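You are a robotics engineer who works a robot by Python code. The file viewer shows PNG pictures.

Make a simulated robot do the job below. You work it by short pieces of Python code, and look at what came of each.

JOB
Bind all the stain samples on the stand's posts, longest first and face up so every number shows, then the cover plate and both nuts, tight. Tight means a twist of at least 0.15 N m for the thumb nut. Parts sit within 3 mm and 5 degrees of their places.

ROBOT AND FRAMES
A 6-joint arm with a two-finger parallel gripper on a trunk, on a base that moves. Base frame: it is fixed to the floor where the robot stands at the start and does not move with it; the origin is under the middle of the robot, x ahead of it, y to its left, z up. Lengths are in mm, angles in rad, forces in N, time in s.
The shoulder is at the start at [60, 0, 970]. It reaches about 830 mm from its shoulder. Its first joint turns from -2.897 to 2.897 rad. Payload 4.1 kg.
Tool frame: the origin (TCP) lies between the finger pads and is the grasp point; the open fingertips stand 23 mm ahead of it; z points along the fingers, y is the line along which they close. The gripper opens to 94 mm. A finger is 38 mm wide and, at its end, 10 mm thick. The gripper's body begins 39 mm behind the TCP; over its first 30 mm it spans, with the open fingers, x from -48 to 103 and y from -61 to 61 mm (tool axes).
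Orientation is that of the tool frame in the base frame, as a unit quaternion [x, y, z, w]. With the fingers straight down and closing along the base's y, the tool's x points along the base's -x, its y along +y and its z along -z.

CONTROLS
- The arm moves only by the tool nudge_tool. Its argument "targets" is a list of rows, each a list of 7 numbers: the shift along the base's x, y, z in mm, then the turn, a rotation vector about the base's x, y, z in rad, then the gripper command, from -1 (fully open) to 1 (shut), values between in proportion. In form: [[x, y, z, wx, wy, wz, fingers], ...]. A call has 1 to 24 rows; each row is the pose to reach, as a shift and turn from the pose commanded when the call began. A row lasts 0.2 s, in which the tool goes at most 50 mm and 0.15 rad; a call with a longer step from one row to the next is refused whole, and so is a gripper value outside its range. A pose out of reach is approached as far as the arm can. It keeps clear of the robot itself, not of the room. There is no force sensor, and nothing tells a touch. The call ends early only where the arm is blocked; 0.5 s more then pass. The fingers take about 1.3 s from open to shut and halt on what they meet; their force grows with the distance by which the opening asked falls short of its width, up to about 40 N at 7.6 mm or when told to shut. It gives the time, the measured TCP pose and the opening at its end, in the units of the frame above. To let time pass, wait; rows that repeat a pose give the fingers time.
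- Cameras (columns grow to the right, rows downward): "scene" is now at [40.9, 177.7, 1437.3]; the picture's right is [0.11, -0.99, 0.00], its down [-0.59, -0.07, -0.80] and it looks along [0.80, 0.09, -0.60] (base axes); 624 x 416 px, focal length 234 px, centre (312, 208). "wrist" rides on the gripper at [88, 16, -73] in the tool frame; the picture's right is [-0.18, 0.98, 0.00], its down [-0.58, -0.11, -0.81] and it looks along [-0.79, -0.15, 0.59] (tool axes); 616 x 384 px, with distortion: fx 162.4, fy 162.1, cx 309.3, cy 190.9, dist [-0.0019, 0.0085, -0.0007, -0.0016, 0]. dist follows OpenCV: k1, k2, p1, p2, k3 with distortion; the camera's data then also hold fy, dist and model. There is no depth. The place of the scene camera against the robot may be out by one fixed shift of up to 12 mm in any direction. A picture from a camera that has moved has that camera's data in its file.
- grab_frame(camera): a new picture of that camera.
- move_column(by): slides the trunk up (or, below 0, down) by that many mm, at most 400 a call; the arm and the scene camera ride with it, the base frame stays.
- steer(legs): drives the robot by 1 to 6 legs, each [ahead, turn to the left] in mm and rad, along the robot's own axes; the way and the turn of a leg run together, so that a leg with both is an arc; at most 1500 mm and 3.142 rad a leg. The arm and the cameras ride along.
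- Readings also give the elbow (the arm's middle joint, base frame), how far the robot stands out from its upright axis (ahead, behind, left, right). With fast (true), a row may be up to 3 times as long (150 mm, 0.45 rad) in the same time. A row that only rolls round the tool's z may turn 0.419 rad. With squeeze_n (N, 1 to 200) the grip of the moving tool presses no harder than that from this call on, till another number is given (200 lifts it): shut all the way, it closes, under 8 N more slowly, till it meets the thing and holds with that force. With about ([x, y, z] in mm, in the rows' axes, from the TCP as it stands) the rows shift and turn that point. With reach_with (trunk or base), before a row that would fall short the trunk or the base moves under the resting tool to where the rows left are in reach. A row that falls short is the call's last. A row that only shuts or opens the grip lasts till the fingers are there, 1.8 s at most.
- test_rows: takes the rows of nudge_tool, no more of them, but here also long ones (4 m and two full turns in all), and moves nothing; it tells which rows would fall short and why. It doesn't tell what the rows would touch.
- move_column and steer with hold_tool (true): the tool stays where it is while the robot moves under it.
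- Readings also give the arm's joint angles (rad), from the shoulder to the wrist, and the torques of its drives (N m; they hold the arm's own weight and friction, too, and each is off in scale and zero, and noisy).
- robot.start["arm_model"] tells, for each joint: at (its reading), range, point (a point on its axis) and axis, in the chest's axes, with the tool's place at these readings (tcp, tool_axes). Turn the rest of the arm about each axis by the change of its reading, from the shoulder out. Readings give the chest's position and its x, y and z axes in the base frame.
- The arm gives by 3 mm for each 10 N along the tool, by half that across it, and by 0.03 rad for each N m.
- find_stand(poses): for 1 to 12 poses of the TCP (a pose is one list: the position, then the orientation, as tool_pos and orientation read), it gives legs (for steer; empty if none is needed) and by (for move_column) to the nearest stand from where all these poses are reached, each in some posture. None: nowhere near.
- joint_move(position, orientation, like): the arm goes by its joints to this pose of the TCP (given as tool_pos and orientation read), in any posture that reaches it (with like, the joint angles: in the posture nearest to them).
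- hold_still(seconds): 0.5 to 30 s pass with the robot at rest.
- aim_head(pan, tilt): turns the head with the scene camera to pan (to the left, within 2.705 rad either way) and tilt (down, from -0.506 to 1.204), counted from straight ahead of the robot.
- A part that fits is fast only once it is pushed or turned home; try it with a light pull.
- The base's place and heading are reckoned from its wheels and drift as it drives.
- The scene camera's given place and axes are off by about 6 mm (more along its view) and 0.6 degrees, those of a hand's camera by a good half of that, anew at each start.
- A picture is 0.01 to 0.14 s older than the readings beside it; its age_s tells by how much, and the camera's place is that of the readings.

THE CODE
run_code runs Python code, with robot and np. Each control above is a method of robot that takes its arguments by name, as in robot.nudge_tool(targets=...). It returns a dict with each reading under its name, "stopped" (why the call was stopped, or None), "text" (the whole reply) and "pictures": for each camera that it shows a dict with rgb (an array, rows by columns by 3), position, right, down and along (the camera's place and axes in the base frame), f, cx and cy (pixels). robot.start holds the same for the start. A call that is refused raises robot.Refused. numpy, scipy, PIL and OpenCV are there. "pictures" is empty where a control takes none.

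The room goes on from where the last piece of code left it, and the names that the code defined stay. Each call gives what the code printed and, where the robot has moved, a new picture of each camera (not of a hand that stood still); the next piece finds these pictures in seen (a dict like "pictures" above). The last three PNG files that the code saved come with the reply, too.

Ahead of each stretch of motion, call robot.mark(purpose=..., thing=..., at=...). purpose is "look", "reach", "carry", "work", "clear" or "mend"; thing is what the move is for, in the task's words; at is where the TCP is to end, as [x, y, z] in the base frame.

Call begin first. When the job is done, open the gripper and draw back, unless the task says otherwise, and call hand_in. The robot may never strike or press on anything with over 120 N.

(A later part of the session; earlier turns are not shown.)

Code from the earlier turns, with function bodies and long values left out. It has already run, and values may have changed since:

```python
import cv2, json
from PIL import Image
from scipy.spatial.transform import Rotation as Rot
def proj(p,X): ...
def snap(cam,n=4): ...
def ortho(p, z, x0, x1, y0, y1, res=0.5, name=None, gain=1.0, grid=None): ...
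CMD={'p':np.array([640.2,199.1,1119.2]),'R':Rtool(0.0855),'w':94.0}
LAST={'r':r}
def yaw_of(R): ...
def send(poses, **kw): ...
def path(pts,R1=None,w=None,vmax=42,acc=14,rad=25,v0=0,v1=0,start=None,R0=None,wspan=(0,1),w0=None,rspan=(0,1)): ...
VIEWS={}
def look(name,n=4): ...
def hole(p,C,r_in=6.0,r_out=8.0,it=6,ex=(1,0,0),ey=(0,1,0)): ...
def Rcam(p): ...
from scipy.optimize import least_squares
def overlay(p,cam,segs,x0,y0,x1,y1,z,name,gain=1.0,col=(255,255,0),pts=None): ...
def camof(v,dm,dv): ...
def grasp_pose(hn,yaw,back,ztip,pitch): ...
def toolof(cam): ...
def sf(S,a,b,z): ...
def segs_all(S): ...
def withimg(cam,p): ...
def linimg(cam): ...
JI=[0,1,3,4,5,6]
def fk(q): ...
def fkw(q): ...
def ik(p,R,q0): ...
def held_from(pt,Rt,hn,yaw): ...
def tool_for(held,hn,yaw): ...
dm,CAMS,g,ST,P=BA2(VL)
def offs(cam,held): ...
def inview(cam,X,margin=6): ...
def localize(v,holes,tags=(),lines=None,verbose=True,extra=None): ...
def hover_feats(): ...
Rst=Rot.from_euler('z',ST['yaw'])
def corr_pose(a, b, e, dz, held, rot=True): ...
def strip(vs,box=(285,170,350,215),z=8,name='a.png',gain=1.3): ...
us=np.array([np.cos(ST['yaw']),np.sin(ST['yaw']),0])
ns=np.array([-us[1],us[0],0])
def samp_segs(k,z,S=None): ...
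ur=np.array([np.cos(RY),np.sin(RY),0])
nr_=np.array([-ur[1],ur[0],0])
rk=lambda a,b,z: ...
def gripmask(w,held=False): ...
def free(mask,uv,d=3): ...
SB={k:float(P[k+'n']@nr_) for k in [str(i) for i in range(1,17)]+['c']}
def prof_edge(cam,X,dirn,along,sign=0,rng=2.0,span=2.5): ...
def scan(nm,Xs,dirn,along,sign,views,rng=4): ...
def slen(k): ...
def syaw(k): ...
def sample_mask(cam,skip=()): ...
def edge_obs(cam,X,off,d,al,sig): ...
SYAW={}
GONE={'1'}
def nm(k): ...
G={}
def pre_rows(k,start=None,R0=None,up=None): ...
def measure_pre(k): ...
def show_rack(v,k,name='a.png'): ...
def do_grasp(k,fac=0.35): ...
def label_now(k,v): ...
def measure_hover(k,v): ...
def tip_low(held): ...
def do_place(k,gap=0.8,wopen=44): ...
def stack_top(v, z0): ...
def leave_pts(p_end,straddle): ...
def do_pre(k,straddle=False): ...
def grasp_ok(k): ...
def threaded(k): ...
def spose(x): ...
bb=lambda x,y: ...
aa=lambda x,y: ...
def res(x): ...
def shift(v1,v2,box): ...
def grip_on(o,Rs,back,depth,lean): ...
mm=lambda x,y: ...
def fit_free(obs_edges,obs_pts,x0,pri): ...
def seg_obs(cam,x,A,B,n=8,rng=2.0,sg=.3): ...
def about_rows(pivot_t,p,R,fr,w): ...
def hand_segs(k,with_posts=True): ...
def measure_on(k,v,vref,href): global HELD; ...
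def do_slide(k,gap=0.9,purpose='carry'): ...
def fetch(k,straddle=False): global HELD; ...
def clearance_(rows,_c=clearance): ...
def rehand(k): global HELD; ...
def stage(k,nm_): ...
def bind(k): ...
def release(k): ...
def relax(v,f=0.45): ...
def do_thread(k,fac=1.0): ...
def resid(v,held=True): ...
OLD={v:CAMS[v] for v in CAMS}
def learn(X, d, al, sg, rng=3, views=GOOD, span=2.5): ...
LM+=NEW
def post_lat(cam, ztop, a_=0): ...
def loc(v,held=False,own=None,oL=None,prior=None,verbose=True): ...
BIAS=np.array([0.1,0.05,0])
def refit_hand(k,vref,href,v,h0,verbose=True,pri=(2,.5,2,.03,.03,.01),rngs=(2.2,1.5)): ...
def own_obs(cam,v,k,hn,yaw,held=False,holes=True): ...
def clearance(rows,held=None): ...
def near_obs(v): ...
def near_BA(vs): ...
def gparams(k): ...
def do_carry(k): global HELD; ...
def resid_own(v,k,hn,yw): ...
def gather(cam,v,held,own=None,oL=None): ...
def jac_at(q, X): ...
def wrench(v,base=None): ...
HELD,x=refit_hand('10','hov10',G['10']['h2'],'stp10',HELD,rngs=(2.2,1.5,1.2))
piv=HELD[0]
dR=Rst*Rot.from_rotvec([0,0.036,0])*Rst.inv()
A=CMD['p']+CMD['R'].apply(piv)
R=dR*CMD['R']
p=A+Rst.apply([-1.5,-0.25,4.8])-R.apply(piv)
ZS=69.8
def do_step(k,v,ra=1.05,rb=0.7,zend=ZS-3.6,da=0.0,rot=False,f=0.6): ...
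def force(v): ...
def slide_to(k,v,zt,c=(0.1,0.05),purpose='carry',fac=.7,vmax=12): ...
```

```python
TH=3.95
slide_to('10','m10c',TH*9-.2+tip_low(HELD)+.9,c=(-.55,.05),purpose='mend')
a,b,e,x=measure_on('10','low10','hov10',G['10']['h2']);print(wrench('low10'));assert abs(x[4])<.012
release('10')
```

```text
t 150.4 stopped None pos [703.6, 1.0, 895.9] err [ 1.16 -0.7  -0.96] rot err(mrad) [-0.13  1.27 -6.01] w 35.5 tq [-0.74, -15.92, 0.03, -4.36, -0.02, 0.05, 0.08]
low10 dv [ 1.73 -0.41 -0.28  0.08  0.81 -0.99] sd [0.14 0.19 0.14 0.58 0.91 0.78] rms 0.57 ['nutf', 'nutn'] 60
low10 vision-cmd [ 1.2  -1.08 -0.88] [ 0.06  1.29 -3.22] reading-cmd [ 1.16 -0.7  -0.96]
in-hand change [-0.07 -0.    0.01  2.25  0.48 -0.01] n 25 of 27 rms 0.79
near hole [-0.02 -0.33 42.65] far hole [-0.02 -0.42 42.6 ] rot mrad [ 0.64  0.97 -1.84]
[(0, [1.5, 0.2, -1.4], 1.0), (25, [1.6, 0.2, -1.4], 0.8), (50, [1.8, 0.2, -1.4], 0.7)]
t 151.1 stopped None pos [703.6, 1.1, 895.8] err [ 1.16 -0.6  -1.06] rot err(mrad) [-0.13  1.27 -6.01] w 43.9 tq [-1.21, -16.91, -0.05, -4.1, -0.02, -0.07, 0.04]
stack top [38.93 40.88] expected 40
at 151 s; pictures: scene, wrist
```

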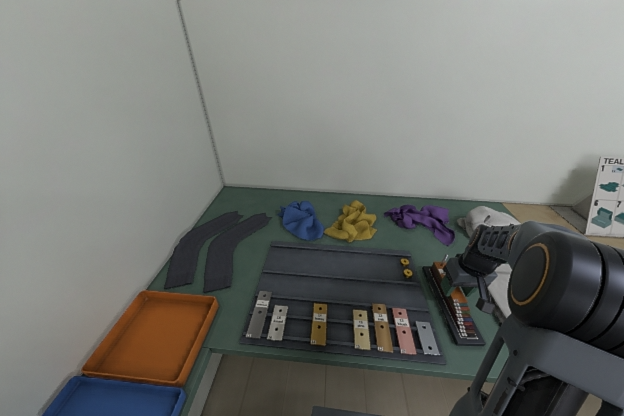

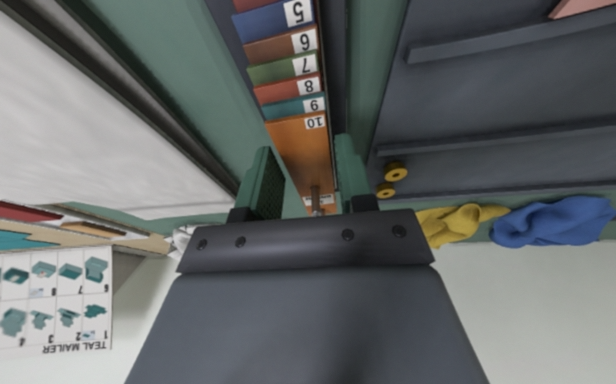

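```python
def do_grasp(k,fac=0.35,sq=35):
    v='pre'+k;pt,Rt=toolof(CAMS[v]);perr=pt-CMD['p'];rerr=(Rt*CMD['R'].inv()).as_rotvec()
    back,pitch,depth=gparams(k);p,R=grasp_pose(G[k]['hn'],G[k]['yaw'],back,g[0]-depth,pitch)
    robot.mark(purpose='reach',thing=nm(k),at=list(map(float,p)))
    pc=p-fac*perr;Rc=Rot.from_rotvec(-fac*rerr)*R;p0=CMD['p'].copy();R0=CMD['R'];rv=(Rc*R0.inv()).as_rotvec()
    rows=[(p0+(pc-p0)*np.array([min(1,f*1.6),min(1,f*1.6),f]),Rot.from_rotvec(rv*min(1,f*1.6))*R0,44) for f in(.3,.68,.92,1)]
    send(rows+[(pc,Rc,0)],squeeze_n=sq)
    v='grip'+k;look(v,4);P0=P[k+'n'].copy();P[k+'n']=G[k]['hn'].copy();SYAW[k]=G[k]['yaw']
    cam,hn,yw=loc(v,own=k,prior=[.25,1.,.01]);P[k+'n']=P0
    pt,Rt=toolof(cam);G[k].update(cam=cam,hg=hn,yg=yw);held=held_from(pt,Rt,hn,yw);G[k]['held']=held
    F=pt+Rt.apply([0,0,23]);print('in tool',held[0],'yaw in tool %.4f'%(yw-yaw_of(Rt)),'depth %.2f'%(g[0]-F[2]),'shift',hn-G[k]['hn'])
    G[k]['lab']=label_now(k,v)
    return held
def grasp_ok(k):
    h=G[k]['held'];w=LAST['r']['gripper_width'];return 33<w<36.5 and abs(h[0][1])<1.0 and 4.3<tip_low(h)<9.5
def centre_from(k,v,c):
    # where the middle of the play lies, judging by the side load
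    a,b,e=G[k]['abe'];F=force(v);m=(a+b)/2;c=np.array(c,float);el=np.zeros(2);print('load',F)
    if abs(F[0])>2.5: c[0]=m[0]+np.sign(F[0])*.65;el[0]=F[0]*.11
    elif abs(m[0]-c[0])>.65: c[0]=m[0]-np.sign(m[0]-c[0])*.65
    if abs(F[1])>2.5: el[1]=F[1]*.11
    return c,el
def do_step(k,v,c,el,ra=0.85,rb=0.6,zend=ZS-4,f=0.45):
    a,b,e=G[k]['abe'];rx=relax(v,f if not el.any() else 0);a=a-rx;b=b-rx;z=(a[2]+b[2])/2;t=np.r_[c+el,0]
    p,R=corr_pose(a-t,b-t,e,0,HELD,rot=False)
    seq=([(0,0,z-.3)] if el.any() else [])+[(0,0,ZS-.1)]+[(ra*np.cos(t),rb*np.sin(t),ZS-.7-.35*i) for i,t in enumerate(np.pi+np.arange(6)*2*np.pi/5)]+[(0,0,zend)]
    send([(p+us*x_+ns*y_+[0,0,zz-z],R,0) for x_,y_,zz in seq])
CEN=np.array([-0.15,0.05])
def bind(k,rel=True):
    global BIAS
    BIAS=np.r_[CEN,0]
    rehand(k);a,b,e=G[k]['abe'];assert max(np.abs(a[:2]).max(),np.abs(b[:2]).max())<2.6 and min(a[2],b[2])>91.5
    do_thread(k);a,b,e,x=stage(k,'thr');assert abs(x[4])<.008 and a[2]<74,'tips'
    c,el=centre_from(k,'thr'+k,CEN);print('centre',c,el)
    n_=int(k);zt=TH*(n_-1)-.2+tip_low(HELD)+.9
    do_step(k,'thr'+k,c,el,zend=max(zt,ZS-4));a,b,e,x=stage(k,'stp');F=force('stp'+k);assert abs(x[4])<.008 and max(a[2],b[2])<ZS-1.8 and F[2]<3.5,'step'
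    if a[2]-zt>1.5:
        c,el=centre_from(k,'stp'+k,c);slide_to(k,'stp'+k,zt,c=c);a,b,e,x=stage(k,'low');print(force('low'+k));assert abs(x[4])<.012,'slide'
    if rel: release(k)
k='11';a,b,e=fetch(k);bind(k)
```

```text
clearance [19.0, 19.5, 17.4, 28.4, 64.8, 95.6, 133.9, 174.8, 216.8]
t 154.8 stopped None pos [520.9, 513.4, 877.2] err [ 1.83 -3.07 -2.06] rot err(mrad) [-1.15  4.72 -0.82] w 43.9 tq [-0.99, -17.97, -0.18, -3.9, 0.0, -0.11, 0.04]
pre11 dv [-1.4   0.66 -1.46 -0.17  0.41 -1.47  0.09 -0.07  2.47] sd [0.21 0.24 0.26 0.75 0.98 0.88] rms 1.10 ['14f', '14n', '16n'] 30 ['n', 'f', 'l', 't'] 10
pre11 vision-cmd [ 0.13 -2.57 -1.27] [-1.57  4.35  0.28] reading-cmd [ 1.83 -3.07 -2.06]
sample 11 [549.73 519.89 838.64] 0.1077 in tool [-26.06   2.6   42.79]
t 156.8 stopped None pos [517.8, 517.6, 857.4] err [-0.58 -0.06 -0.13] rot err(mrad) [ 0.7  -1.17  0.74] w 34.9 tq [-1.47, -17.33, -0.21, -4.08, -0.08, -0.07, 0.07]
grip11 dv [-1.65  0.14  0.45  0.32 -0.12 -2.54  0.02  0.63 -1.47] sd [0.25 0.22 0.25 0.7  0.89 1.07] rms 0.82 ['14f', '14n', '16n'] 23 ['n', 'f', 'l', 't'] 3
grip11 vision-cmd [-1.66 -0.78 -0.44] [-1.03  1.35 -1.22] reading-cmd [-0.58 -0.06 -0.13]
in tool [-30.66   0.12  22.46] yaw in tool -0.0002 depth 4.37 shift [0.02 0.63 0.  ]
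label [25.44  0.03] [20.3 32.5]
clearance [155.2, 120.7, 80.8, 40.0, 17.6, 14.1, 7.0, 4.0]
t 160.6 stopped None pos [708.3, 2.9, 948.6] err [ 1.23 -0.11 -0.88] rot err(mrad) [ 2.78  3.28 -1.3 ] w 34.9 tq [-1.21, -16.57, -0.33, -4.67, 0.03, -0.05, 0.07]
hov11 dv [ 0.86 -0.48  0.17  0.58  0.69 -1.99] sd [0.21 0.28 0.17 0.85 1.   0.89] rms 0.59 ['nutf', 'nutn'] 50
hov11 vision-cmd [ 1.51 -0.75 -0.67] [ 2.51  3.13 -4.22] reading-cmd [ 1.23 -0.11 -0.88]
near hole [ 0.29  0.04 94.24] far hole [ 0.29 -0.12 94.11] rot mrad [ 3.03  2.62 -3.22]
label [25.63  0.02] [20.3 32.7]
slip [ 0.19 -0.01]
in-hand change [ 0.12  0.05 -0.   -0.23  0.42  0.77] n 27 of 28 rms 0.88
near hole [ 0.4   0.09 94.24] far hole [ 0.4  -0.03 94.09] rot mrad [ 2.8   3.05 -2.44]
t 162.1 stopped None pos [707.3, 1.1, 924.6] err [ 0.66 -1.79 -2.34] rot err(mrad) [ 2.78  3.28 -1.3 ] w 34.9 tq [-1.64, -16.21, -0.05, -4.44, 0.03, -0.11, 0.04]
thr11 dv [ 0.95 -0.31 -1.15  0.89  0.02 -0.67] sd [0.15 0.22 0.14 0.72 0.81 0.74] rms 0.46 ['nutf', 'nutn'] 56
thr11 vision-cmd [ 1.18 -1.53 -0.35] [ 2.56  4.04 -3.92] reading-cmd [ 0.66 -1.79 -2.34]
in-hand change [ 0.08  0.1  -0.03  0.57 -0.72  1.74] n 28 of 28 rms 0.28
near hole [-0.45 -0.55 71.96] far hole [-0.45 -0.57 71.8 ] rot mrad [ 3.59  3.21 -0.4 ]
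load [ 0.2 -0.5 -1. ]
centre [-0.15  0.05] [0. 0.]
t 164.1 stopped None pos [707.3, 1.7, 921.8] err [ 0.5  -1.44  0.87] rot err(mrad) [ 2.78  3.28 -1.3 ] w 34.9 tq [-1.14, -15.82, -0.27, -4.07, 0.15, -0.04, -0.01]
stp11 dv [ 0.36 -0.8  -0.52  2.63  0.46 -1.11] sd [0.16 0.26 0.15 0.84 0.87 0.9 ] rms 0.63 ['nutf', 'nutn'] 57
stp11 vision-cmd [ 1.07 -0.52  0.1 ] [ 2.74  5.02 -4.58] reading-cmd [ 0.5  -1.44  0.87]
in-hand change [-0.1   0.01  0.05  2.1   0.94 -0.07] n 27 of 28 rms 0.23
near hole [-0.3   0.67 66.41] far hole [-0.3   0.62 66.16] rot mrad [ 6.04  5.08 -1.14]
load [ 0.4 -0.7 -0.5]
t 165.2 stopped None pos [707.3, 2.8, 901.3] err [ 0.36  0.02 -0.26] rot err(mrad) [ 2.78  3.28 -1.3 ] w 34.9 tq [-1.0, -16.51, -0.32, -4.48, 0.11, -0.02, 0.0]
low11 dv [ 1.06 -1.72 -0.5   2.    0.01 -1.74] sd [0.15 0.25 0.13 0.75 0.82 0.98] rms 0.69 ['nutf', 'nutn'] 58
low11 vision-cmd [ 1.19 -0.35  0.03] [ 3.38  5.6  -3.65] reading-cmd [ 0.36  0.02 -0.26]
in-hand change [-0.05  0.04  0.04 -1.47  0.44  0.48] n 28 of 28 rms 0.24
near hole [-0.14  0.52 47.01] far hole [-0.14  0.53 46.71] rot mrad [5.31 5.98 0.28]
[ 1.2 -0.6 -2.2]
t 166.0 stopped None pos [707.2, 2.7, 901.3] err [ 0.26 -0.08 -0.26] rot err(mrad) [ 2.78  3.28 -1.3 ] w 44.4 tq [-0.83, -16.83, -0.34, -4.29, 0.06, -0.03, 0.04]
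stack top [42.87 43.03] expected 44
at 166 s; pictures: scene, wrist, a.png
```

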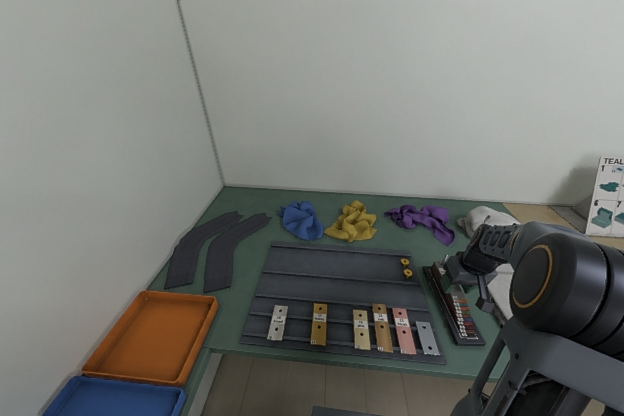

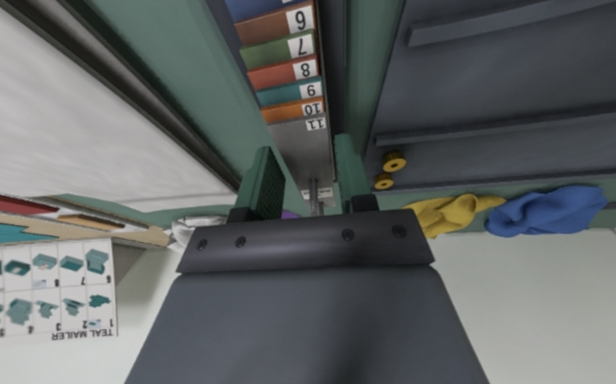

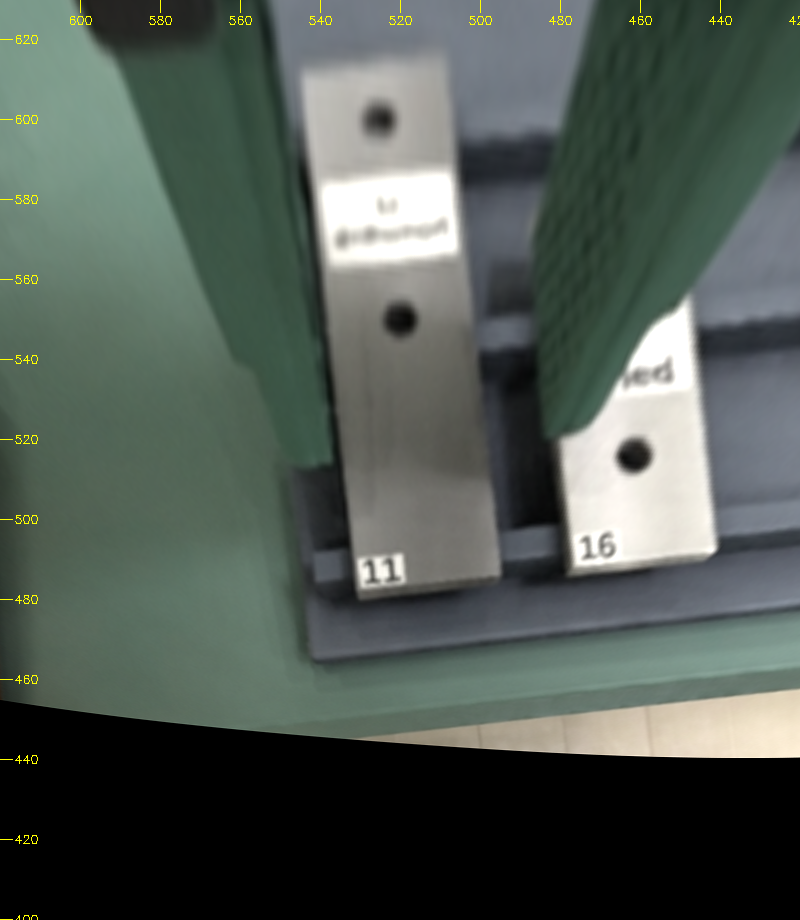

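```python
TH=3.92
def feats(r_):
    q=r_['joint angles'];p,R=fkw(q);el=np.array(r_['elbow']);Fs=[]
    for X in(el,p+R.apply([0,0,-177]),p,p+R.apply([88,0,-73])): Fs.append(jac_at(q,X)[0][:,2])
    Fs=np.array(Fs).T;Fs[2:,0]=0;Fs[3:,1]=0;return np.c_[Fs,np.ones(6)]
def fit_grav():
    global GW
    vs=[v for v in VIEWS if v[:3] in('pre','hov','rel') and v!='rel3' or v in('W1','W2','W3','W4','W6','W7','W8','W12')]
    A=np.array([feats(VIEWS[v]['r']) for v in vs]);Y=np.array([VIEWS[v]['r']['joint torques'] for v in vs])[:,JI];GW=[]
    for j in range(6):
        X=A[:,j];w=np.linalg.solve(X.T@X+np.diag([1e-4]*4+[1e-9]),X.T@Y[:,j]);GW.append(w)
    GW=np.array(GW);print('resid',np.std(Y-(A*GW).sum(2),0))
fit_grav()
def force(v,a_=25):
    base=(feats(VIEWS[v]['r'])*GW).sum(1);return np.array(wrench(v,base)[1][1])
for v in('thr10','stp10','m10b','m10c','low10','stp9','thr11','stp11','low11'): print(v,force(v))
k='12';a,b,e=fetch(k);strip(['grip12','hov12'],(230,100,370,220),5,'b.png')
```

```text
resid [0.26 0.38 0.2  0.05 0.05 0.03]
thr10 [-6.2 -0.5  2.7]
stp10 [-7.1  1.3 10.3]
m10b [ 3.1  0.8 -0.1]
m10c [0.6 1.3 0.2]
low10 [0.5 0.5 0.4]
stp9 [-3.2 -0.2  1.6]
thr11 [-0.6 -0.2  0.5]
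stp11 [-0.5 -0.5  1. ]
low11 [ 0.2 -0.4 -0.5]
clearance [20.8, 16.0, 12.1, 20.9, 57.7, 76.8, 107.0, 140.4, 167.2]
t 168.4 stopped None pos [557.0, 196.0, 878.8] err [-0.52  1.57 -0.64] rot err(mrad) [ 2.11 -1.89  1.11] w 44.4 tq [-0.49, -8.81, 0.2, -3.72, 0.06, 0.09, -0.01]
pre12 dv [-0.03 -1.1  -1.44 -0.4  -1.21 -1.4  -0.08  0.06 -3.28] sd [0.11 0.28 0.15 0.71 0.92 0.74] rms 1.13 ['14f', '14n', '15n', 'cf', 'cn'] 37 ['n', 'f', 'l', 't'] 16
pre12 vision-cmd [-0.51  0.16 -1.52] [ 2.05 -1.91  1.63] reading-cmd [-0.52  1.57 -0.64]
sample 12 [577.25 196.78 838.64] 0.1095 in tool [-20.27  -0.17  39.32]
t 170.7 stopped None pos [558.3, 194.6, 854.3] err [ 1.33  0.15 -2.22] rot err(mrad) [ 3.02 -2.75 -4.76] w 35.4 tq [-1.23, -9.21, -0.23, -3.28, 0.01, 0.05, 0.04]
grip12 dv [-0.61 -0.1  -2.14  0.85 -4.82 -3.03 -0.02 -0.15 -4.56] sd [0.11 0.26 0.11 0.69 0.91 0.8 ] rms 1.12 ['14f', '14n', '15n', 'cf', 'cn'] 29 ['n', 'f', 'l', 't'] 1
grip12 vision-cmd [ 1.24 -0.22 -2.74] [ 3.91 -4.77 -5.44] reading-cmd [ 1.33  0.15 -2.22]
in tool [-19.1    0.39  15.22] yaw in tool 0.0016 depth 7.86 shift [-0.02 -0.15  0.  ]
label [25.2  -0.06] [20.7 32. ]
clearance [136.8, 101.6, 66.7, 33.5, 15.9, 12.2, 7.0, 4.0]
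t 173.5 stopped None pos [721.9, 6.0, 946.2] err [0.94 0.73 0.03] rot err(mrad) [-2.91 -0.31 -4.09] w 35.4 tq [-1.49, -17.31, 0.06, -4.44, -0.03, -0.04, 0.06]
hov12 dv [ 1.4  -1.01 -0.74  0.01  0.14 -2.22] sd [0.21 0.25 0.15 0.83 0.89 0.83] rms 0.60 ['nutf', 'nutn'] 49
hov12 vision-cmd [ 1.05  0.3  -0.14] [-3.05  0.66 -5.56] reading-cmd [0.94 0.73 0.03]
near hole [ 0.05  1.07 94.83] far hole [ 0.05  0.84 94.77] rot mrad [-2.89  1.2  -4.56]
label [25.18  0.  ] [20.2 31.7]
slip [-0.02  0.06]
at 174 s; pictures: scene, wrist, a.png, b.png
```

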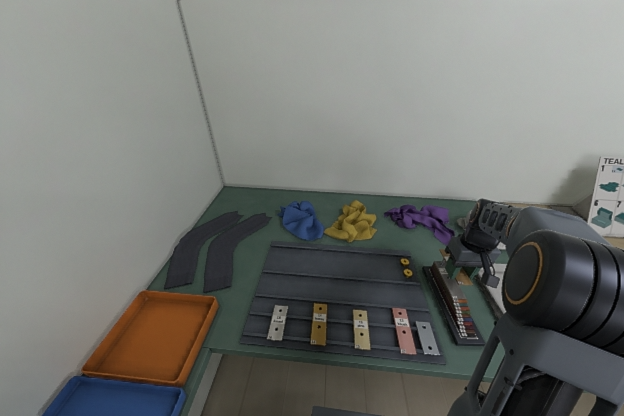

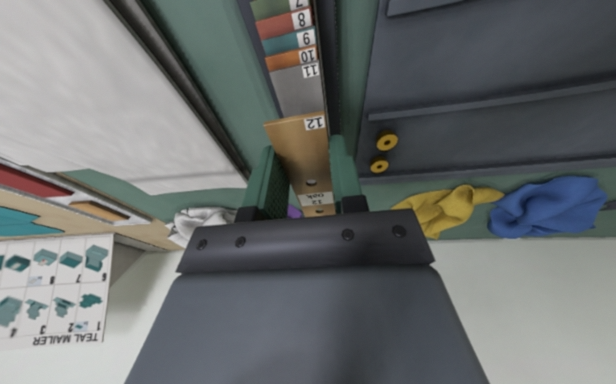

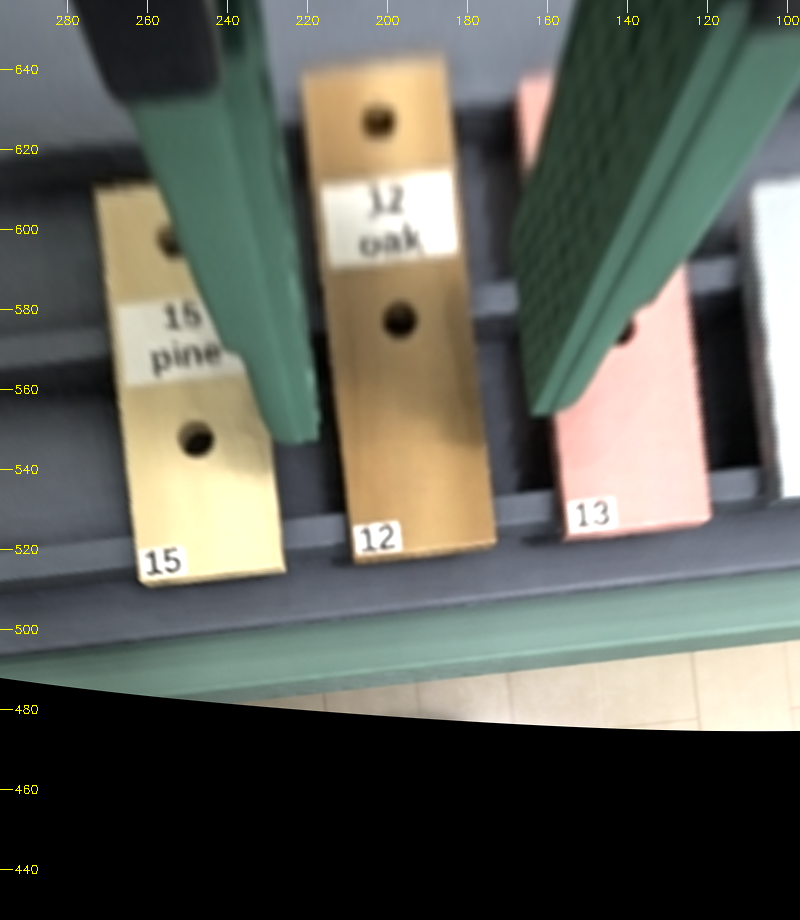

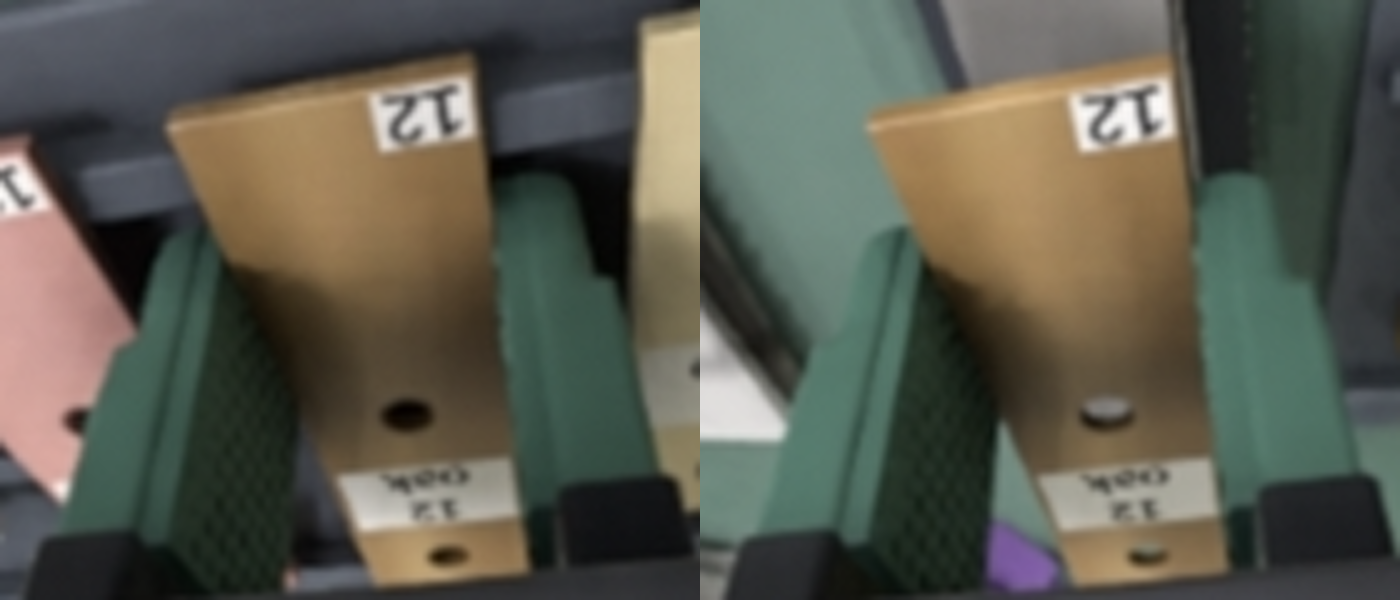

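```python
def grip_fit(k,v,hn0,y0,verbose=True):
    # camera pose and sample pose from rails, label, tag and edges; holes only weakly
    x=np.zeros(9);G0=set(GONE);order=[str(i) for i in range(1,17)]+['c'];GONE.clear();GONE.update(order[:order.index(k)]);L_=slen(k);gm=gripmask(VIEWS[v]['r']['gripper_width'])
    P0=P[k+'n'].copy();P[k+'n']=hn0.copy()
    for it in range(3):
        cam=camof(v,dm,x[:6]);pts,L=gather(cam,v,False,k);yw=y0+x[8];o=hn0+[x[6],x[7],0];u=np.array([np.cos(yw),np.sin(yw),0]);n=np.array([-u[1],u[0],0])
        op,oE=own_obs(cam,v,k,o,yw);op=[(a,b,c,.4) for a,b,c,d in op if a in'nf'];pairs=[]
        def pair(A,B,d,al,span):
            ee=[prof_edge(cam,o+Q[0]*u+Q[1]*n,d,al,sg,1.8,span) for Q,sg in((A,1),(B,-1))]
            if all(ee) and min(e_[1] for e_ in ee)>.12:
                m=(np.array(A)+B)/2;X=o+m[0]*u+m[1]*n
                if free(gm,proj(cam,X)[0],0): ob=edge_obs(cam,X,(ee[0][0]+ee[1][0])/2,d,al,.03);pairs.append((m,)+ob[1:])
        if k!='c':
            for b_ in(-13.5,-10,10,13.5): pair((15,b_),(35,b_),u,n,1.0)
            for a_ in(17,33): pair((a_,-16),(a_,16),n,u,1.0)
            for b_ in(6.6,16.6): pair((-L_+.7,b_),(-L_+8.3,b_),u,n,.3)
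        oE=oE+pairs
        def res(x):
            c=camof(v,dm,x[:6]);e=[(x[:6]-[-.3,-.5,-1.3,0,0,0])/[.9,.9,.9,.001,.001,.0015],x[6:]/[1,1,.01]]
            if pts: e.append(((proj(c,[p_[1] for p_ in pts])-[p_[2] for p_ in pts])/0.4).ravel())
            e.append(((proj(c,[l[0] for l in L])-[l[1] for l in L])*[l[2] for l in L]).sum(1)/[l[3] for l in L])
            yw=y0+x[8];M=np.array([[np.cos(yw),np.sin(yw),0],[-np.sin(yw),np.cos(yw),0]]);o=hn0+[x[6],x[7],0]
            if op: e.append(((proj(c,o+np.array([p_[1] for p_ in op])@M)-[p_[2] for p_ in op])/np.array([p_[3] for p_ in op])[:,None]*[2.5,1]).ravel())
            if oE: e.append(((proj(c,o+np.array([l[0] for l in oE])@M)-[l[1] for l in oE])*[l[2] for l in oE]).sum(1)/[l[3] for l in oE])
            return np.concatenate(e)
        f=least_squares(res,x,loss='soft_l1',x_scale=[1,1,1,.002,.002,.002,1,1,.005]);x=f.x
    GONE.clear();GONE.update(G0);P[k+'n']=P0;cam=camof(v,dm,x[:6]);pt,Rt=toolof(cam);h=held_from(pt,Rt,hn0+[x[6],x[7],0],y0+x[8])
    if verbose: print(k,'dv',x*[1,1,1,1e3,1e3,1e3,1,1,1e3],'rms %.2f'%np.sqrt(np.mean(f.fun**2)),'pairs',len(pairs),f.fun[len(f.fun)-len(pairs):].round(1),'\n   change of near hole',G[k]['held'][1].inv().apply(h[0]-G[k]['held'][0]),1e3*(G[k]['held'][1].inv()*h[1]).as_rotvec())
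    return h
for k_ in('4','6','7','8','9','10','11','12'): h=grip_fit(k_,'grip'+k_,G[k_]['hg'],G[k_]['yg'])
```

```text
4 dv [-0.1  -0.68 -0.45 -0.47  1.14 -0.13 -0.01 -0.27 -0.39] rms 0.63 pairs 7 [-2.7 -0.  -0.1 -0.2 -1.3 -0.2  0.4] 
   change of near hole [-0.2  -0.01  0.14] [-0.17 -0.94 -0.36]
6 dv [-0.05 -0.57 -1.88  0.21  0.5  -1.41  0.13 -0.02 -0.63] rms 0.59 pairs 7 [-1.1 -0.9  1.   0.2 -0.6 -0.1  0.2] 
   change of near hole [ 0.2  -0.05 -0.05] [ 0.4  -1.57  0.4 ]
7 dv [ 0.72 -0.5  -1.76 -0.23  0.47 -1.03 -0.08 -0.67 -0.65] rms 0.54 pairs 7 [-1.  -2.3  0.7  0.3 -0.6 -0.1  0.3] 
   change of near hole [-0.68  0.11  0.53] [ 0.43  0.64 -0.18]
8 dv [ 0.02  0.86 -0.51 -0.1  -0.6  -1.64  0.05 -0.1  -2.28] rms 0.70 pairs 7 [-3.7  0.7 -0.1 -0.4 -0.4 -0.1  0.2] 
   change of near hole [ 0.02 -0.04  0.02] [ 0.28 -0.16 -1.97]
Traceback (most recent call last):
  File "code78", line 31, in <module>
    for k_ in('4','6','7','8','9','10','11','12'): h=grip_fit(k_,'grip'+k_,G[k_]['hg'],G[k_]['yg'])
                                                     ~~~~~~~~^^^^^^^^^^^^^^^^^^^^^^^^^^^^^^^^^^^^^^
  File "code78", line 27, in grip_fit
    f=least_squares(res,x,loss='soft_l1',x_scale=[1,1,1,.002,.002,.002,1,1,.005]);x=f.x
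  File "code78", line 22, in res
    e.append(((proj(c,[l[0] for l in L])-[l[1] for l in L])*[l[2] for l in L]).sum(1)/[l[3] for l in L])
               ~~~~^^^^^^^^^^^^^^^^^^^^^
  File "code2", line 15, in proj
    X=np.atleast_2d(np.array(X,float))-p['position']
      ~~~~~~~~~~~~~~~~~~~~~~~~~~~~~~~~^~~~~~~~~~~~~~
ValueError: operands could not be broadcast together with shapes (1,0) (3,)
at 174 s; pictures: none, as the robot has not moved
```

```python
GONE.clear();GONE.update(str(i) for i in range(1,13))
def dv_of(v):
    c0=camof(v,dm,np.zeros(6));c=CAMS[v];return np.r_[c['position']-c0['position'],Rot.from_matrix(Rcam(c)@Rcam(c0).T).as_rotvec()]
def grip_fit(k,v,hn0,y0,verbose=True):
    x=np.r_[dv_of(v),0,0,0];G0=set(GONE);order=[str(i) for i in range(1,17)]+['c'];L_=slen(k);gm=gripmask(VIEWS[v]['r']['gripper_width']);P0=P[k+'n'].copy()
    try:
      GONE.clear();GONE.update(order[:order.index(k)]);P[k+'n']=hn0.copy()
      for it in range(3):
        cam=camof(v,dm,x[:6]);pts,L=gather(cam,v,False,k);yw=y0+x[8];o=hn0+[x[6],x[7],0];u=np.array([np.cos(yw),np.sin(yw),0]);n=np.array([-u[1],u[0],0])
        op,oE=own_obs(cam,v,k,o,yw);op=[(a,b,c,.4 if k!='c' else .15) for a,b,c,d in op if a in'nf'];pairs=[]
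        def pair(A,B,d,al,span):
            ee=[prof_edge(cam,o+Q[0]*u+Q[1]*n,d,al,sg,1.8,span) for Q,sg in((A,1),(B,-1))]
            if all(ee) and min(e_[1] for e_ in ee)>.12:
                m=(np.array(A)+B)/2;X=o+m[0]*u+m[1]*n
                if free(gm,proj(cam,X)[0],0): ob=edge_obs(cam,X,(ee[0][0]+ee[1][0])/2,d,al,.03);pairs.append((m,)+ob[1:])
        if k!='c':
            for b_ in(-13.5,-10,10,13.5): pair((15,b_),(35,b_),u,n,1.0)
            for a_ in(17,33): pair((a_,-16),(a_,16),n,u,1.0)
            for b_ in(6.6,16.6): pair((-L_+.7,b_),(-L_+8.3,b_),u,n,.3)
        oE=oE+pairs
        def res(x):
            c=camof(v,dm,x[:6]);e=[(x[:6]-[-.3,-.5,-1.3,0,0,0])/[.9,.9,.9,.001,.001,.0015],x[6:]/[1,1,.01]]
            if pts: e.append(((proj(c,[p_[1] for p_ in pts])-[p_[2] for p_ in pts])/0.4).ravel())
            if L: e.append(((proj(c,[l[0] for l in L])-[l[1] for l in L])*[l[2] for l in L]).sum(1)/[l[3] for l in L])
            yw=y0+x[8];M=np.array([[np.cos(yw),np.sin(yw),0],[-np.sin(yw),np.cos(yw),0]]);o=hn0+[x[6],x[7],0]
            if op: e.append(((proj(c,o+np.array([p_[1] for p_ in op])@M)-[p_[2] for p_ in op])/np.array([p_[3] for p_ in op])[:,None]*[2.5,1]).ravel())
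            if oE: e.append(((proj(c,o+np.array([l[0] for l in oE])@M)-[l[1] for l in oE])*[l[2] for l in oE]).sum(1)/[l[3] for l in oE])
            return np.concatenate(e)
        f=least_squares(res,x,loss='soft_l1',x_scale=[1,1,1,.002,.002,.002,1,1,.005]);x=f.x
    finally:
      GONE.clear();GONE.update(G0);P[k+'n']=P0
    cam=camof(v,dm,x[:6]);pt,Rt=toolof(cam);h=held_from(pt,Rt,hn0+[x[6],x[7],0],y0+x[8])
    if verbose: print(k,'dv',x*[1,1,1,1e3,1e3,1e3,1,1,1e3],'rms %.2f'%np.sqrt(np.mean(f.fun**2)),'rails',len(L),'pairs',f.fun[len(f.fun)-len(pairs):].round(1),'\n   change of near hole',G[k]['held'][1].inv().apply(h[0]-G[k]['held'][0]),1e3*(G[k]['held'][1].inv()*h[1]).as_rotvec())
    return h
for k_ in('9','10','11','12'): h=grip_fit(k_,'grip'+k_,G[k_]['hg'],G[k_]['yg'])
```

```text
9 dv [-0.56 -0.39 -2.71  0.98 -0.06 -0.89  0.21  0.05  2.55] rms 0.60 rails 9 pairs [-0.6 -0.7  0.8  1.4 -0.1 -0.2  0.3] 
   change of near hole [ 0.12 -0.04 -0.03] [1.22 0.2  3.5 ]
10 dv [-0.16 -0.78 -2.16  3.34 -1.57  1.45  0.08  0.05  0.63] rms 1.08 rails 29 pairs [-1.8 -0.5  1.5 -0.3  0.8 -1.5  0.1  0. ] 
   change of near hole [ 0.05 -0.03 -0.03] [ 0.29 -0.18  0.57]
11 dv [-1.14 -0.05  0.09 -0.43 -0.27 -3.53 -0.02 -0.41  1.56] rms 0.79 rails 23 pairs [-0.5 -1.4 -1.4  1.4 -1.1  0.   0.6] 
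   change of near hole [-0.54  0.02  0.34] [0.76 0.06 2.56]
12 dv [-0.31 -0.88 -2.06  3.34 -2.6  -0.97  0.05 -0.45  3.28] rms 0.86 rails 30 pairs [-0.4 -0.1 -2.  -1.  -0.2 -0.4  0.7  0.2] 
   change of near hole [-0.09 -0.09  0.17] [-2.71 -1.94  1.22]
at 174 s; pictures: none, as the robot has not moved
```

```python
G['12']['held']=h
bind('12')
```

```text
in-hand change [0.02 0.18 0.03 0.37 1.14 3.26] n 27 of 27 rms 0.44
near hole [-0.01  1.16 95.03] far hole [-0.01  1.16 95.01] rot mrad [-5.22  0.42 -0.08]
t 175.0 stopped None pos [721.8, 4.5, 924.7] err [ 0.87 -0.08  1.69] rot err(mrad) [-2.91 -0.31 -4.09] w 35.4 tq [-1.29, -17.7, -0.14, -4.43, -0.03, -0.02, 0.03]
thr12 dv [ 0.57 -0.89  0.13  0.16 -0.02 -1.06] sd [0.18 0.22 0.14 0.75 0.84 0.73] rms 0.42 ['nutf', 'nutn'] 52
thr12 vision-cmd [1.29 0.14 0.42] [-3.48  1.37 -5.88] reading-cmd [ 0.87 -0.08  1.69]
in-hand change [ 0.02  0.02 -0.   -1.22 -0.08  0.47] n 27 of 28 rms 0.16
near hole [ 0.06  0.31 72.42] far hole [ 0.06  0.31 72.36] rot mrad [-6.73  1.12  0.08]
load [-0.  0.  0.]
centre [-0.15  0.05] [0. 0.]
t 177.0 stopped None pos [720.7, 5.6, 917.0] err [-0.09  0.95  0.16] rot err(mrad) [ 3.06  0.23 -2.08] w 35.4 tq [-1.34, -17.53, -0.17, -4.56, -0.05, 0.01, 0.03]
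stp12 dv [ 0.35 -0.01 -0.18  0.05  0.53 -1.04] sd [0.18 0.2  0.14 0.7  0.91 0.72] rms 0.41 ['nutf', 'nutn'] 53
stp12 vision-cmd [ 1.08 -0.68  0.06] [-0.18  0.58 -2.21] reading-cmd [-0.09  0.95  0.16]
in-hand change [-0.07  0.02  0.08  2.3   0.32  0.28] n 26 of 28 rms 0.44
near hole [-0.48 -0.24 65.99] far hole [-0.48 -0.03 65.99] rot mrad [-1.32  0.06  4.02]
load [ 0.1  0.  -0.2]
t 177.9 stopped None pos [721.2, 2.7, 901.7] err [ 0.24 -2.11 -1.18] rot err(mrad) [ 3.06  0.23 -2.08] w 35.4 tq [-1.72, -17.29, 0.07, -4.65, -0.06, 0.03, 0.03]
low12 dv [-0.48  0.66 -0.68  0.03  0.72 -0.57] sd [0.16 0.19 0.13 0.65 0.91 0.7 ] rms 0.46 ['nutf', 'nutn'] 52
low12 vision-cmd [ 0.52 -0.96 -0.56] [-0.02  1.44 -2.23] reading-cmd [ 0.24 -2.11 -1.18]
in-hand change [-0.05 -0.02 -0.02  2.76  0.56 -0.47] n 27 of 28 rms 1.43
near hole [-0.94 -0.3  51.38] far hole [-0.94 -0.13 51.3 ] rot mrad [1.75 1.44 3.53]
[-0.1 -0.2  0.1]
t 178.9 stopped None pos [721.2, 2.7, 901.6] err [ 0.24 -2.11 -1.28] rot err(mrad) [ 2.88  2.22 -2.08] w 44.2 tq [-0.97, -18.35, -0.06, -4.1, -0.03, 0.01, 0.03]
stack top [47.3 47.2] expected 48
at 179 s; pictures: scene, wrist
```

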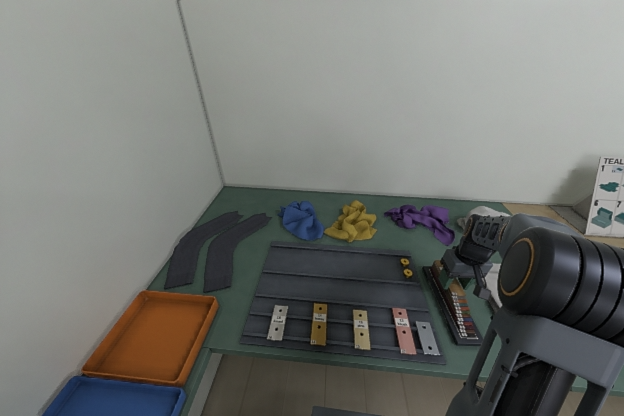

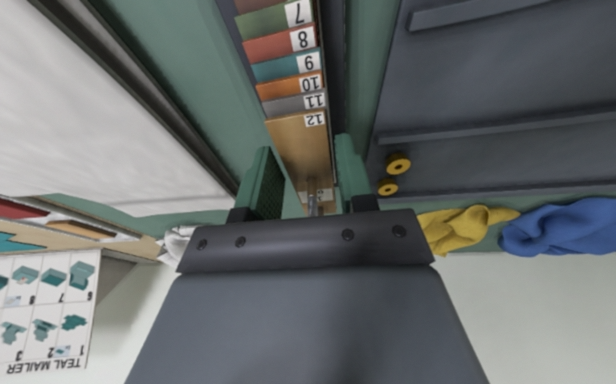

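```python
TH=3.95;CEN=np.array([-0.4,0.05]);HERR=np.array([1.5,-0.5,-0.3]);TYP=np.array([1.0,-0.5,-0.2]);HROT=np.array([0,0.001,-0.003])
def gparams(k):
    return float(P[k+'n']@ur-574.6),0.0,4.9
def leave_pts(p_end,straddle):
    F=CMD['p']+CMD['R'].apply([0,0,23]);dz=CMD['p'][2]-F[2]
    zt=ST['z']+87+14+dz;up=np.r_[CMD['p'][:2],zt];d=p_end-up;d[2]=0;d/=np.linalg.norm(d)
    return [up,up+d*90],[16,40]
def fetch(k):
    global HELD
    do_pre(k,True)
    pt,Rt=toolof(CAMS['pre'+k]);assert np.linalg.norm(G[k]['hn']-P[k+'n'])<2.5 and np.abs(pt-CMD['p']).max()<4
    HELD=do_grasp(k,0.5);assert grasp_ok(k)
    G[k]['held']=HELD=grip_fit(k,'grip'+k,G[k]['hg'],G[k]['yg'])
    return do_carry(k)
k='13';a,b,e=fetch(k);bind(k)
```

```text
clearance [17.7, 17.7, 12.0, 25.2, 57.1, 84.0, 106.2, 129.6, 140.2]
t 181.1 stopped None pos [562.6, 139.5, 878.4] err [-0.63 -1.39 -1.04] rot err(mrad) [ 0. -0. -3.] w 44.2 tq [-1.21, -8.27, -0.04, -3.77, 0.03, 0.03, 0.02]
pre13 dv [ -0.8   -0.44  -0.7   -1.14  -3.39  -3.7    3.2    8.92 183.84] sd [0.15 0.28 0.23 0.87 1.18 0.85] rms 7.81 ['14f', '15f', '15n', 'cn'] 32 ['n', 'f', 't'] 3
pre13 vision-cmd [-0.66 -0.48 -0.77] [-0.52 -3.01 -4.61] reading-cmd [-0.63 -1.39 -1.04]
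sample 13 [578.7  151.26 838.64] 0.2898 in tool [-17.07   9.11  40.07]
Traceback (most recent call last):
  File "code81", line 16, in <module>
    k='13';a,b,e=fetch(k);bind(k)
                 ~~~~~^^^
  File "code81", line 12, in fetch
    pt,Rt=toolof(CAMS['pre'+k]);assert np.linalg.norm(G[k]['hn']-P[k+'n'])<2.5 and np.abs(pt-CMD['p']).max()<4
                                       ^^^^^^^^^^^^^^^^^^^^^^^^^^^^^^^^^^^^^^^^^^^^^^^^^^^^^^^^^^^^^^^^^^^^^^^
AssertionError
at 181 s; pictures: scene, wrist, a.png
```

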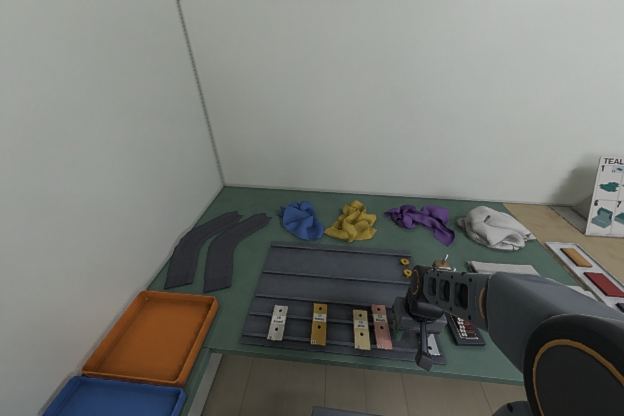

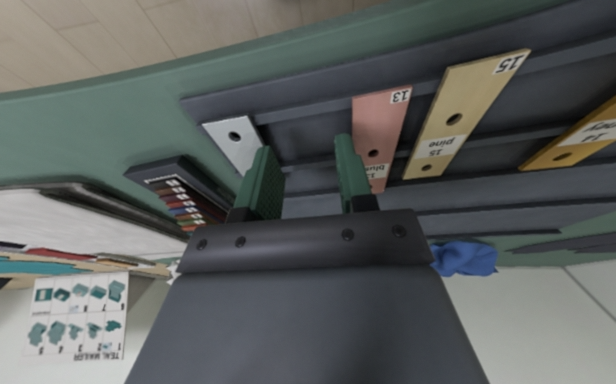

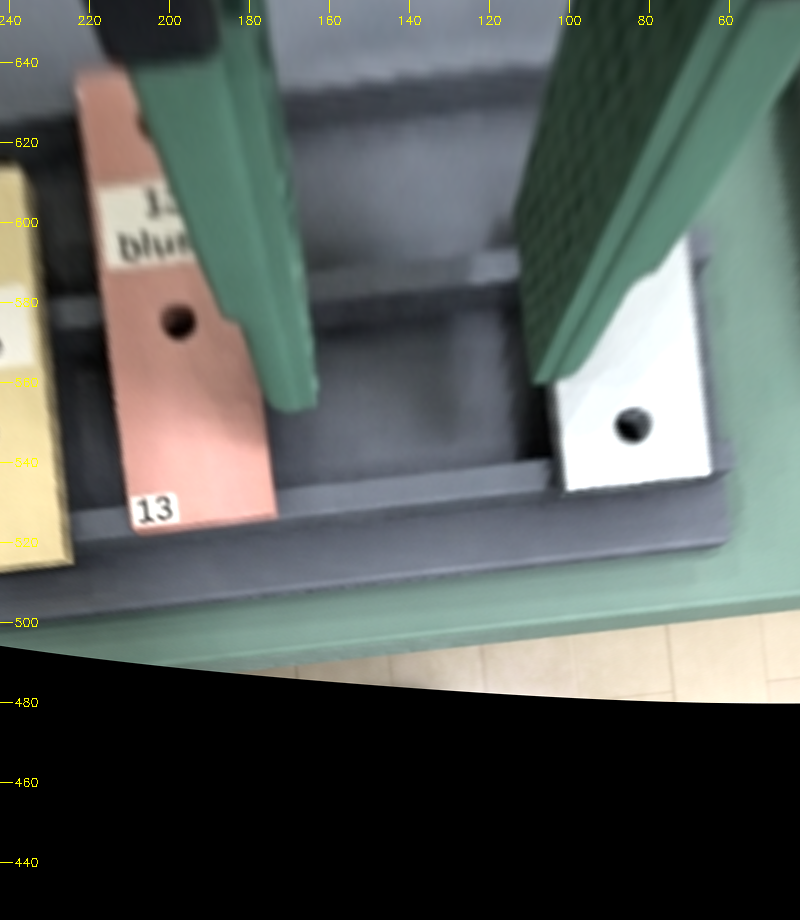

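```python
S4=snap('scene',8);cs=dict(OLD['S1']);cs['f32']=S4['f32'];cs['rgb']=S4['rgb']
im=ortho(cs,g[0],480,880,-80,580,0.5,None,1.5,50)
for k_ in('13','14','15','16','c'):
    for e_ in 'nf':
        X=P[k_+e_];cv2.circle(im,(int((580-X[1])/.5),int((880-X[0])/.5)),10,(0,255,0),1)
for k_ in('nutn','nutf'):
    X=P[k_];cv2.circle(im,(int((580-X[1])/.5),int((880-X[0])/.5)),10,(0,255,0),1)
Image.fromarray(im).save('a.png')
GONE.add('13');c_=loc('pre13');GONE.discard('13')
overlay(c_,c_,sum([samp_segs(k_,3.95*k_-.2) for k_ in(1,4,8)],[])+[sf(ST,[-147.3,-147.3,0],[-20.2,20.2,20.2],0)],100,140,260,270,7,'b.png',1.8,col=(255,255,0))
for k_ in('14n','15n','15f','cn'): print(k_,hole(c_,P[k_])[0]-P[k_])
print(hole(c_,[575,198,g[0]]))
```

```text
pre13 dv [-0.9  -0.29 -0.65 -1.76 -3.81 -4.04] sd [0.14 0.27 0.23 0.85 1.14 0.82] rms 1.54 ['14f', '15f', '15n', 'cn'] 43
pre13 vision-cmd [-0.74 -0.41 -0.67] [-1.14 -3.43 -4.95] reading-cmd [-0.63 -1.39 -1.04]
14n [nan nan nan]
15n [-0.09 -0.25  0.  ]
15f [-0.01  0.32  0.  ]
cn [ 0.   -0.12  0.  ]
(array([574.89, 197.59, 838.64]), array([372.55, 152.88]), np.float32(7.9698668))
at 181 s; pictures: a.png, b.png
```

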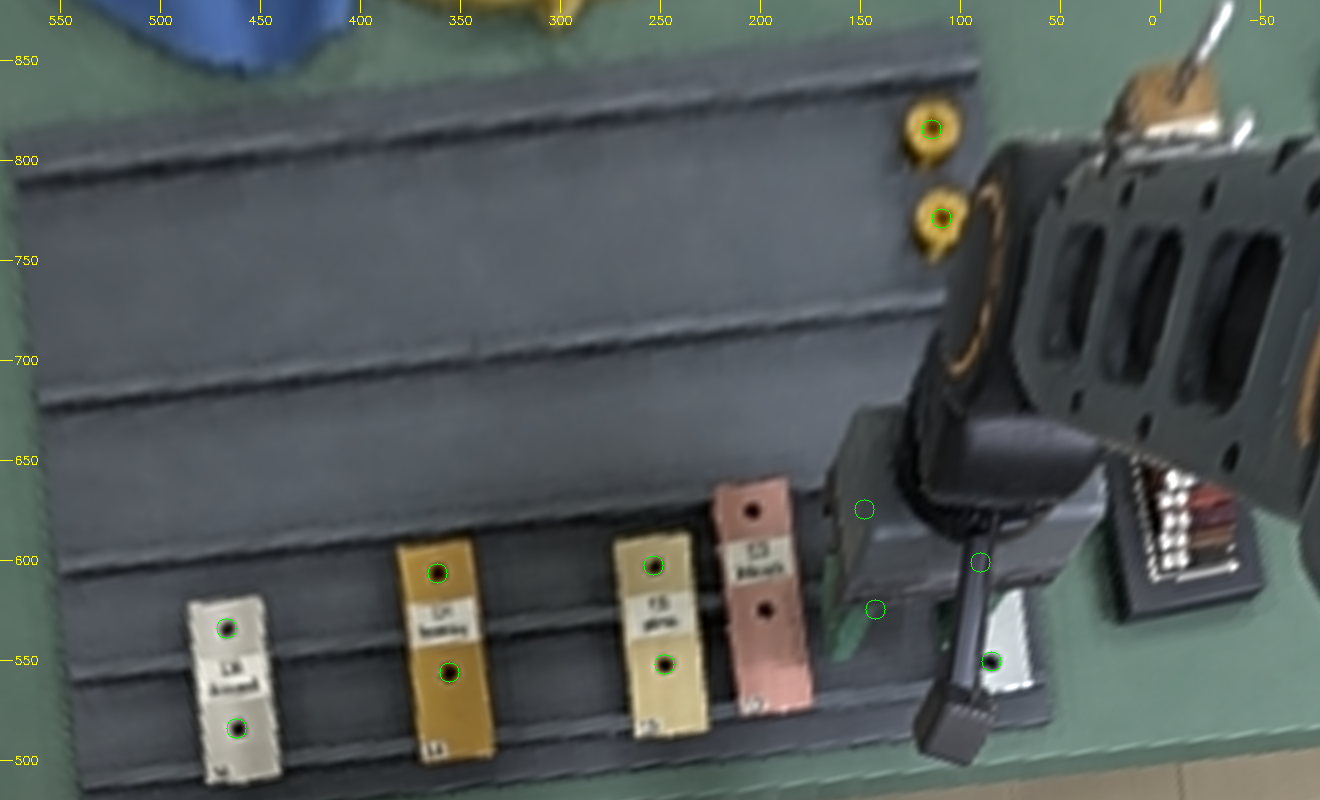

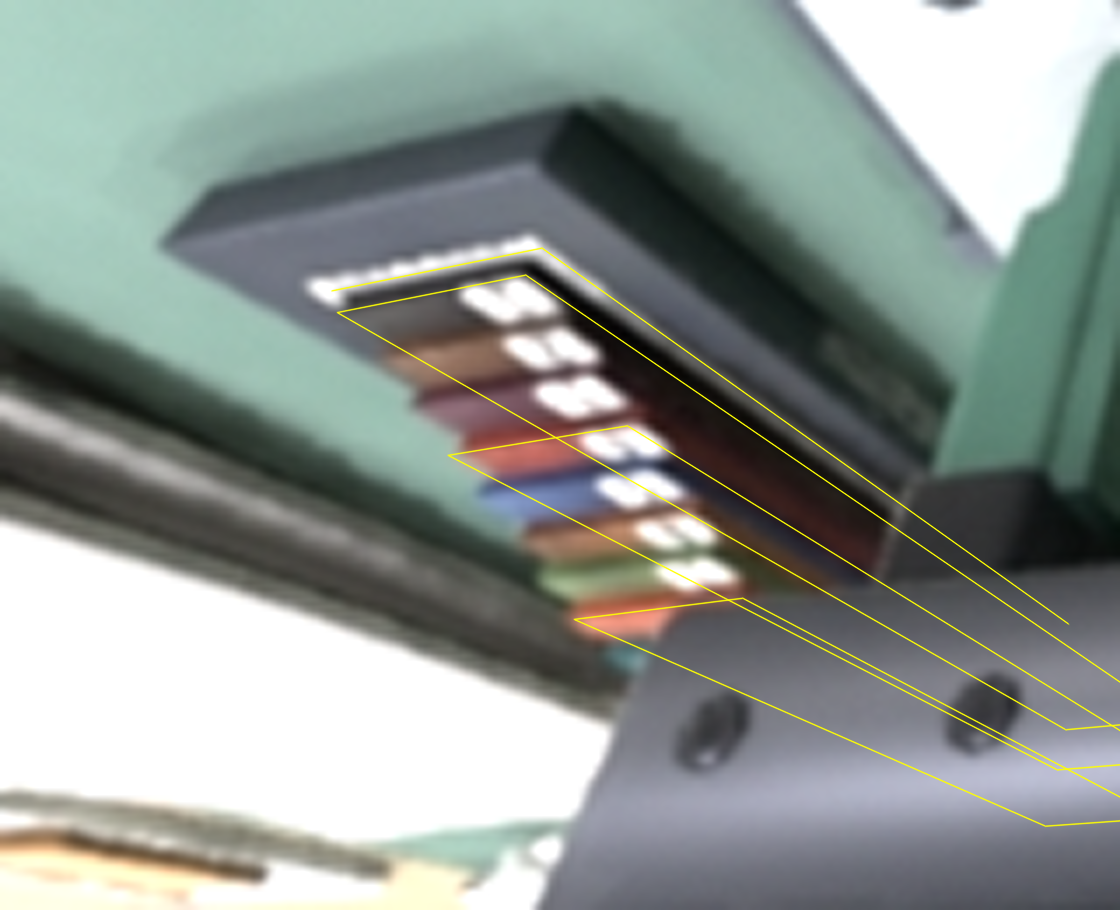

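```python
hn=hole(c_,[575,198,g[0]])[0];sn=hole(cs,hn,r_in=6.5,r_out=9)[0];sfar=hole(cs,[625,204,g[0]],r_in=6.5,r_out=9)[0];yw=np.arctan2(*(sfar-sn)[1::-1]);print(hn,sn,sfar,yw)
P['13n']=hn;P['13f']=hn+50*np.array([np.cos(yw),np.sin(yw),0]);SB['13']=float(hn@nr_)
for l in LM:
    if l['under']=='13': l['under']=None
back,pitch,depth=gparams('13');p,R=grasp_pose(hn,yw,back,g[0]+16,pitch)
robot.mark(purpose='reach',thing=nm('13'),at=list(map(float,p-[0,0,21])))
send(path([p],R,w=44,w0=44,vmax=25,acc=10))
show_rack(measure_pre('13'),'13')
```

```text
[574.89 197.59 838.64] [575.03 197.4  838.64] [624.62 204.04 838.64] 0.1331668976826565
t 182.4 stopped None pos [557.9, 194.7, 878.0] err [ 1.35 -0.43  0.36] rot err(mrad) [-3.86 -2.26 -5.09] w 44.2 tq [-0.83, -8.55, -0.04, -3.33, 0.09, -0.05, 0.04]
pre13 dv [ -0.23  -0.9   -0.52   0.79  -2.67  -2.04  -0.35   0.63 -12.69] sd [0.13 0.28 0.14 0.84 1.07 0.73] rms 1.19 ['14f', '14n', '15n', 'cf', 'cn'] 42 ['n', 'f', 'l'] 8
pre13 vision-cmd [ 1.52 -1.02  0.17] [-4.5  -4.68 -8.15] reading-cmd [ 1.35 -0.43  0.36]
sample 13 [574.54 198.22 838.64] 0.1205 in tool [-16.69   2.22  39.23]
at 182 s; pictures: scene, wrist, a.png
```

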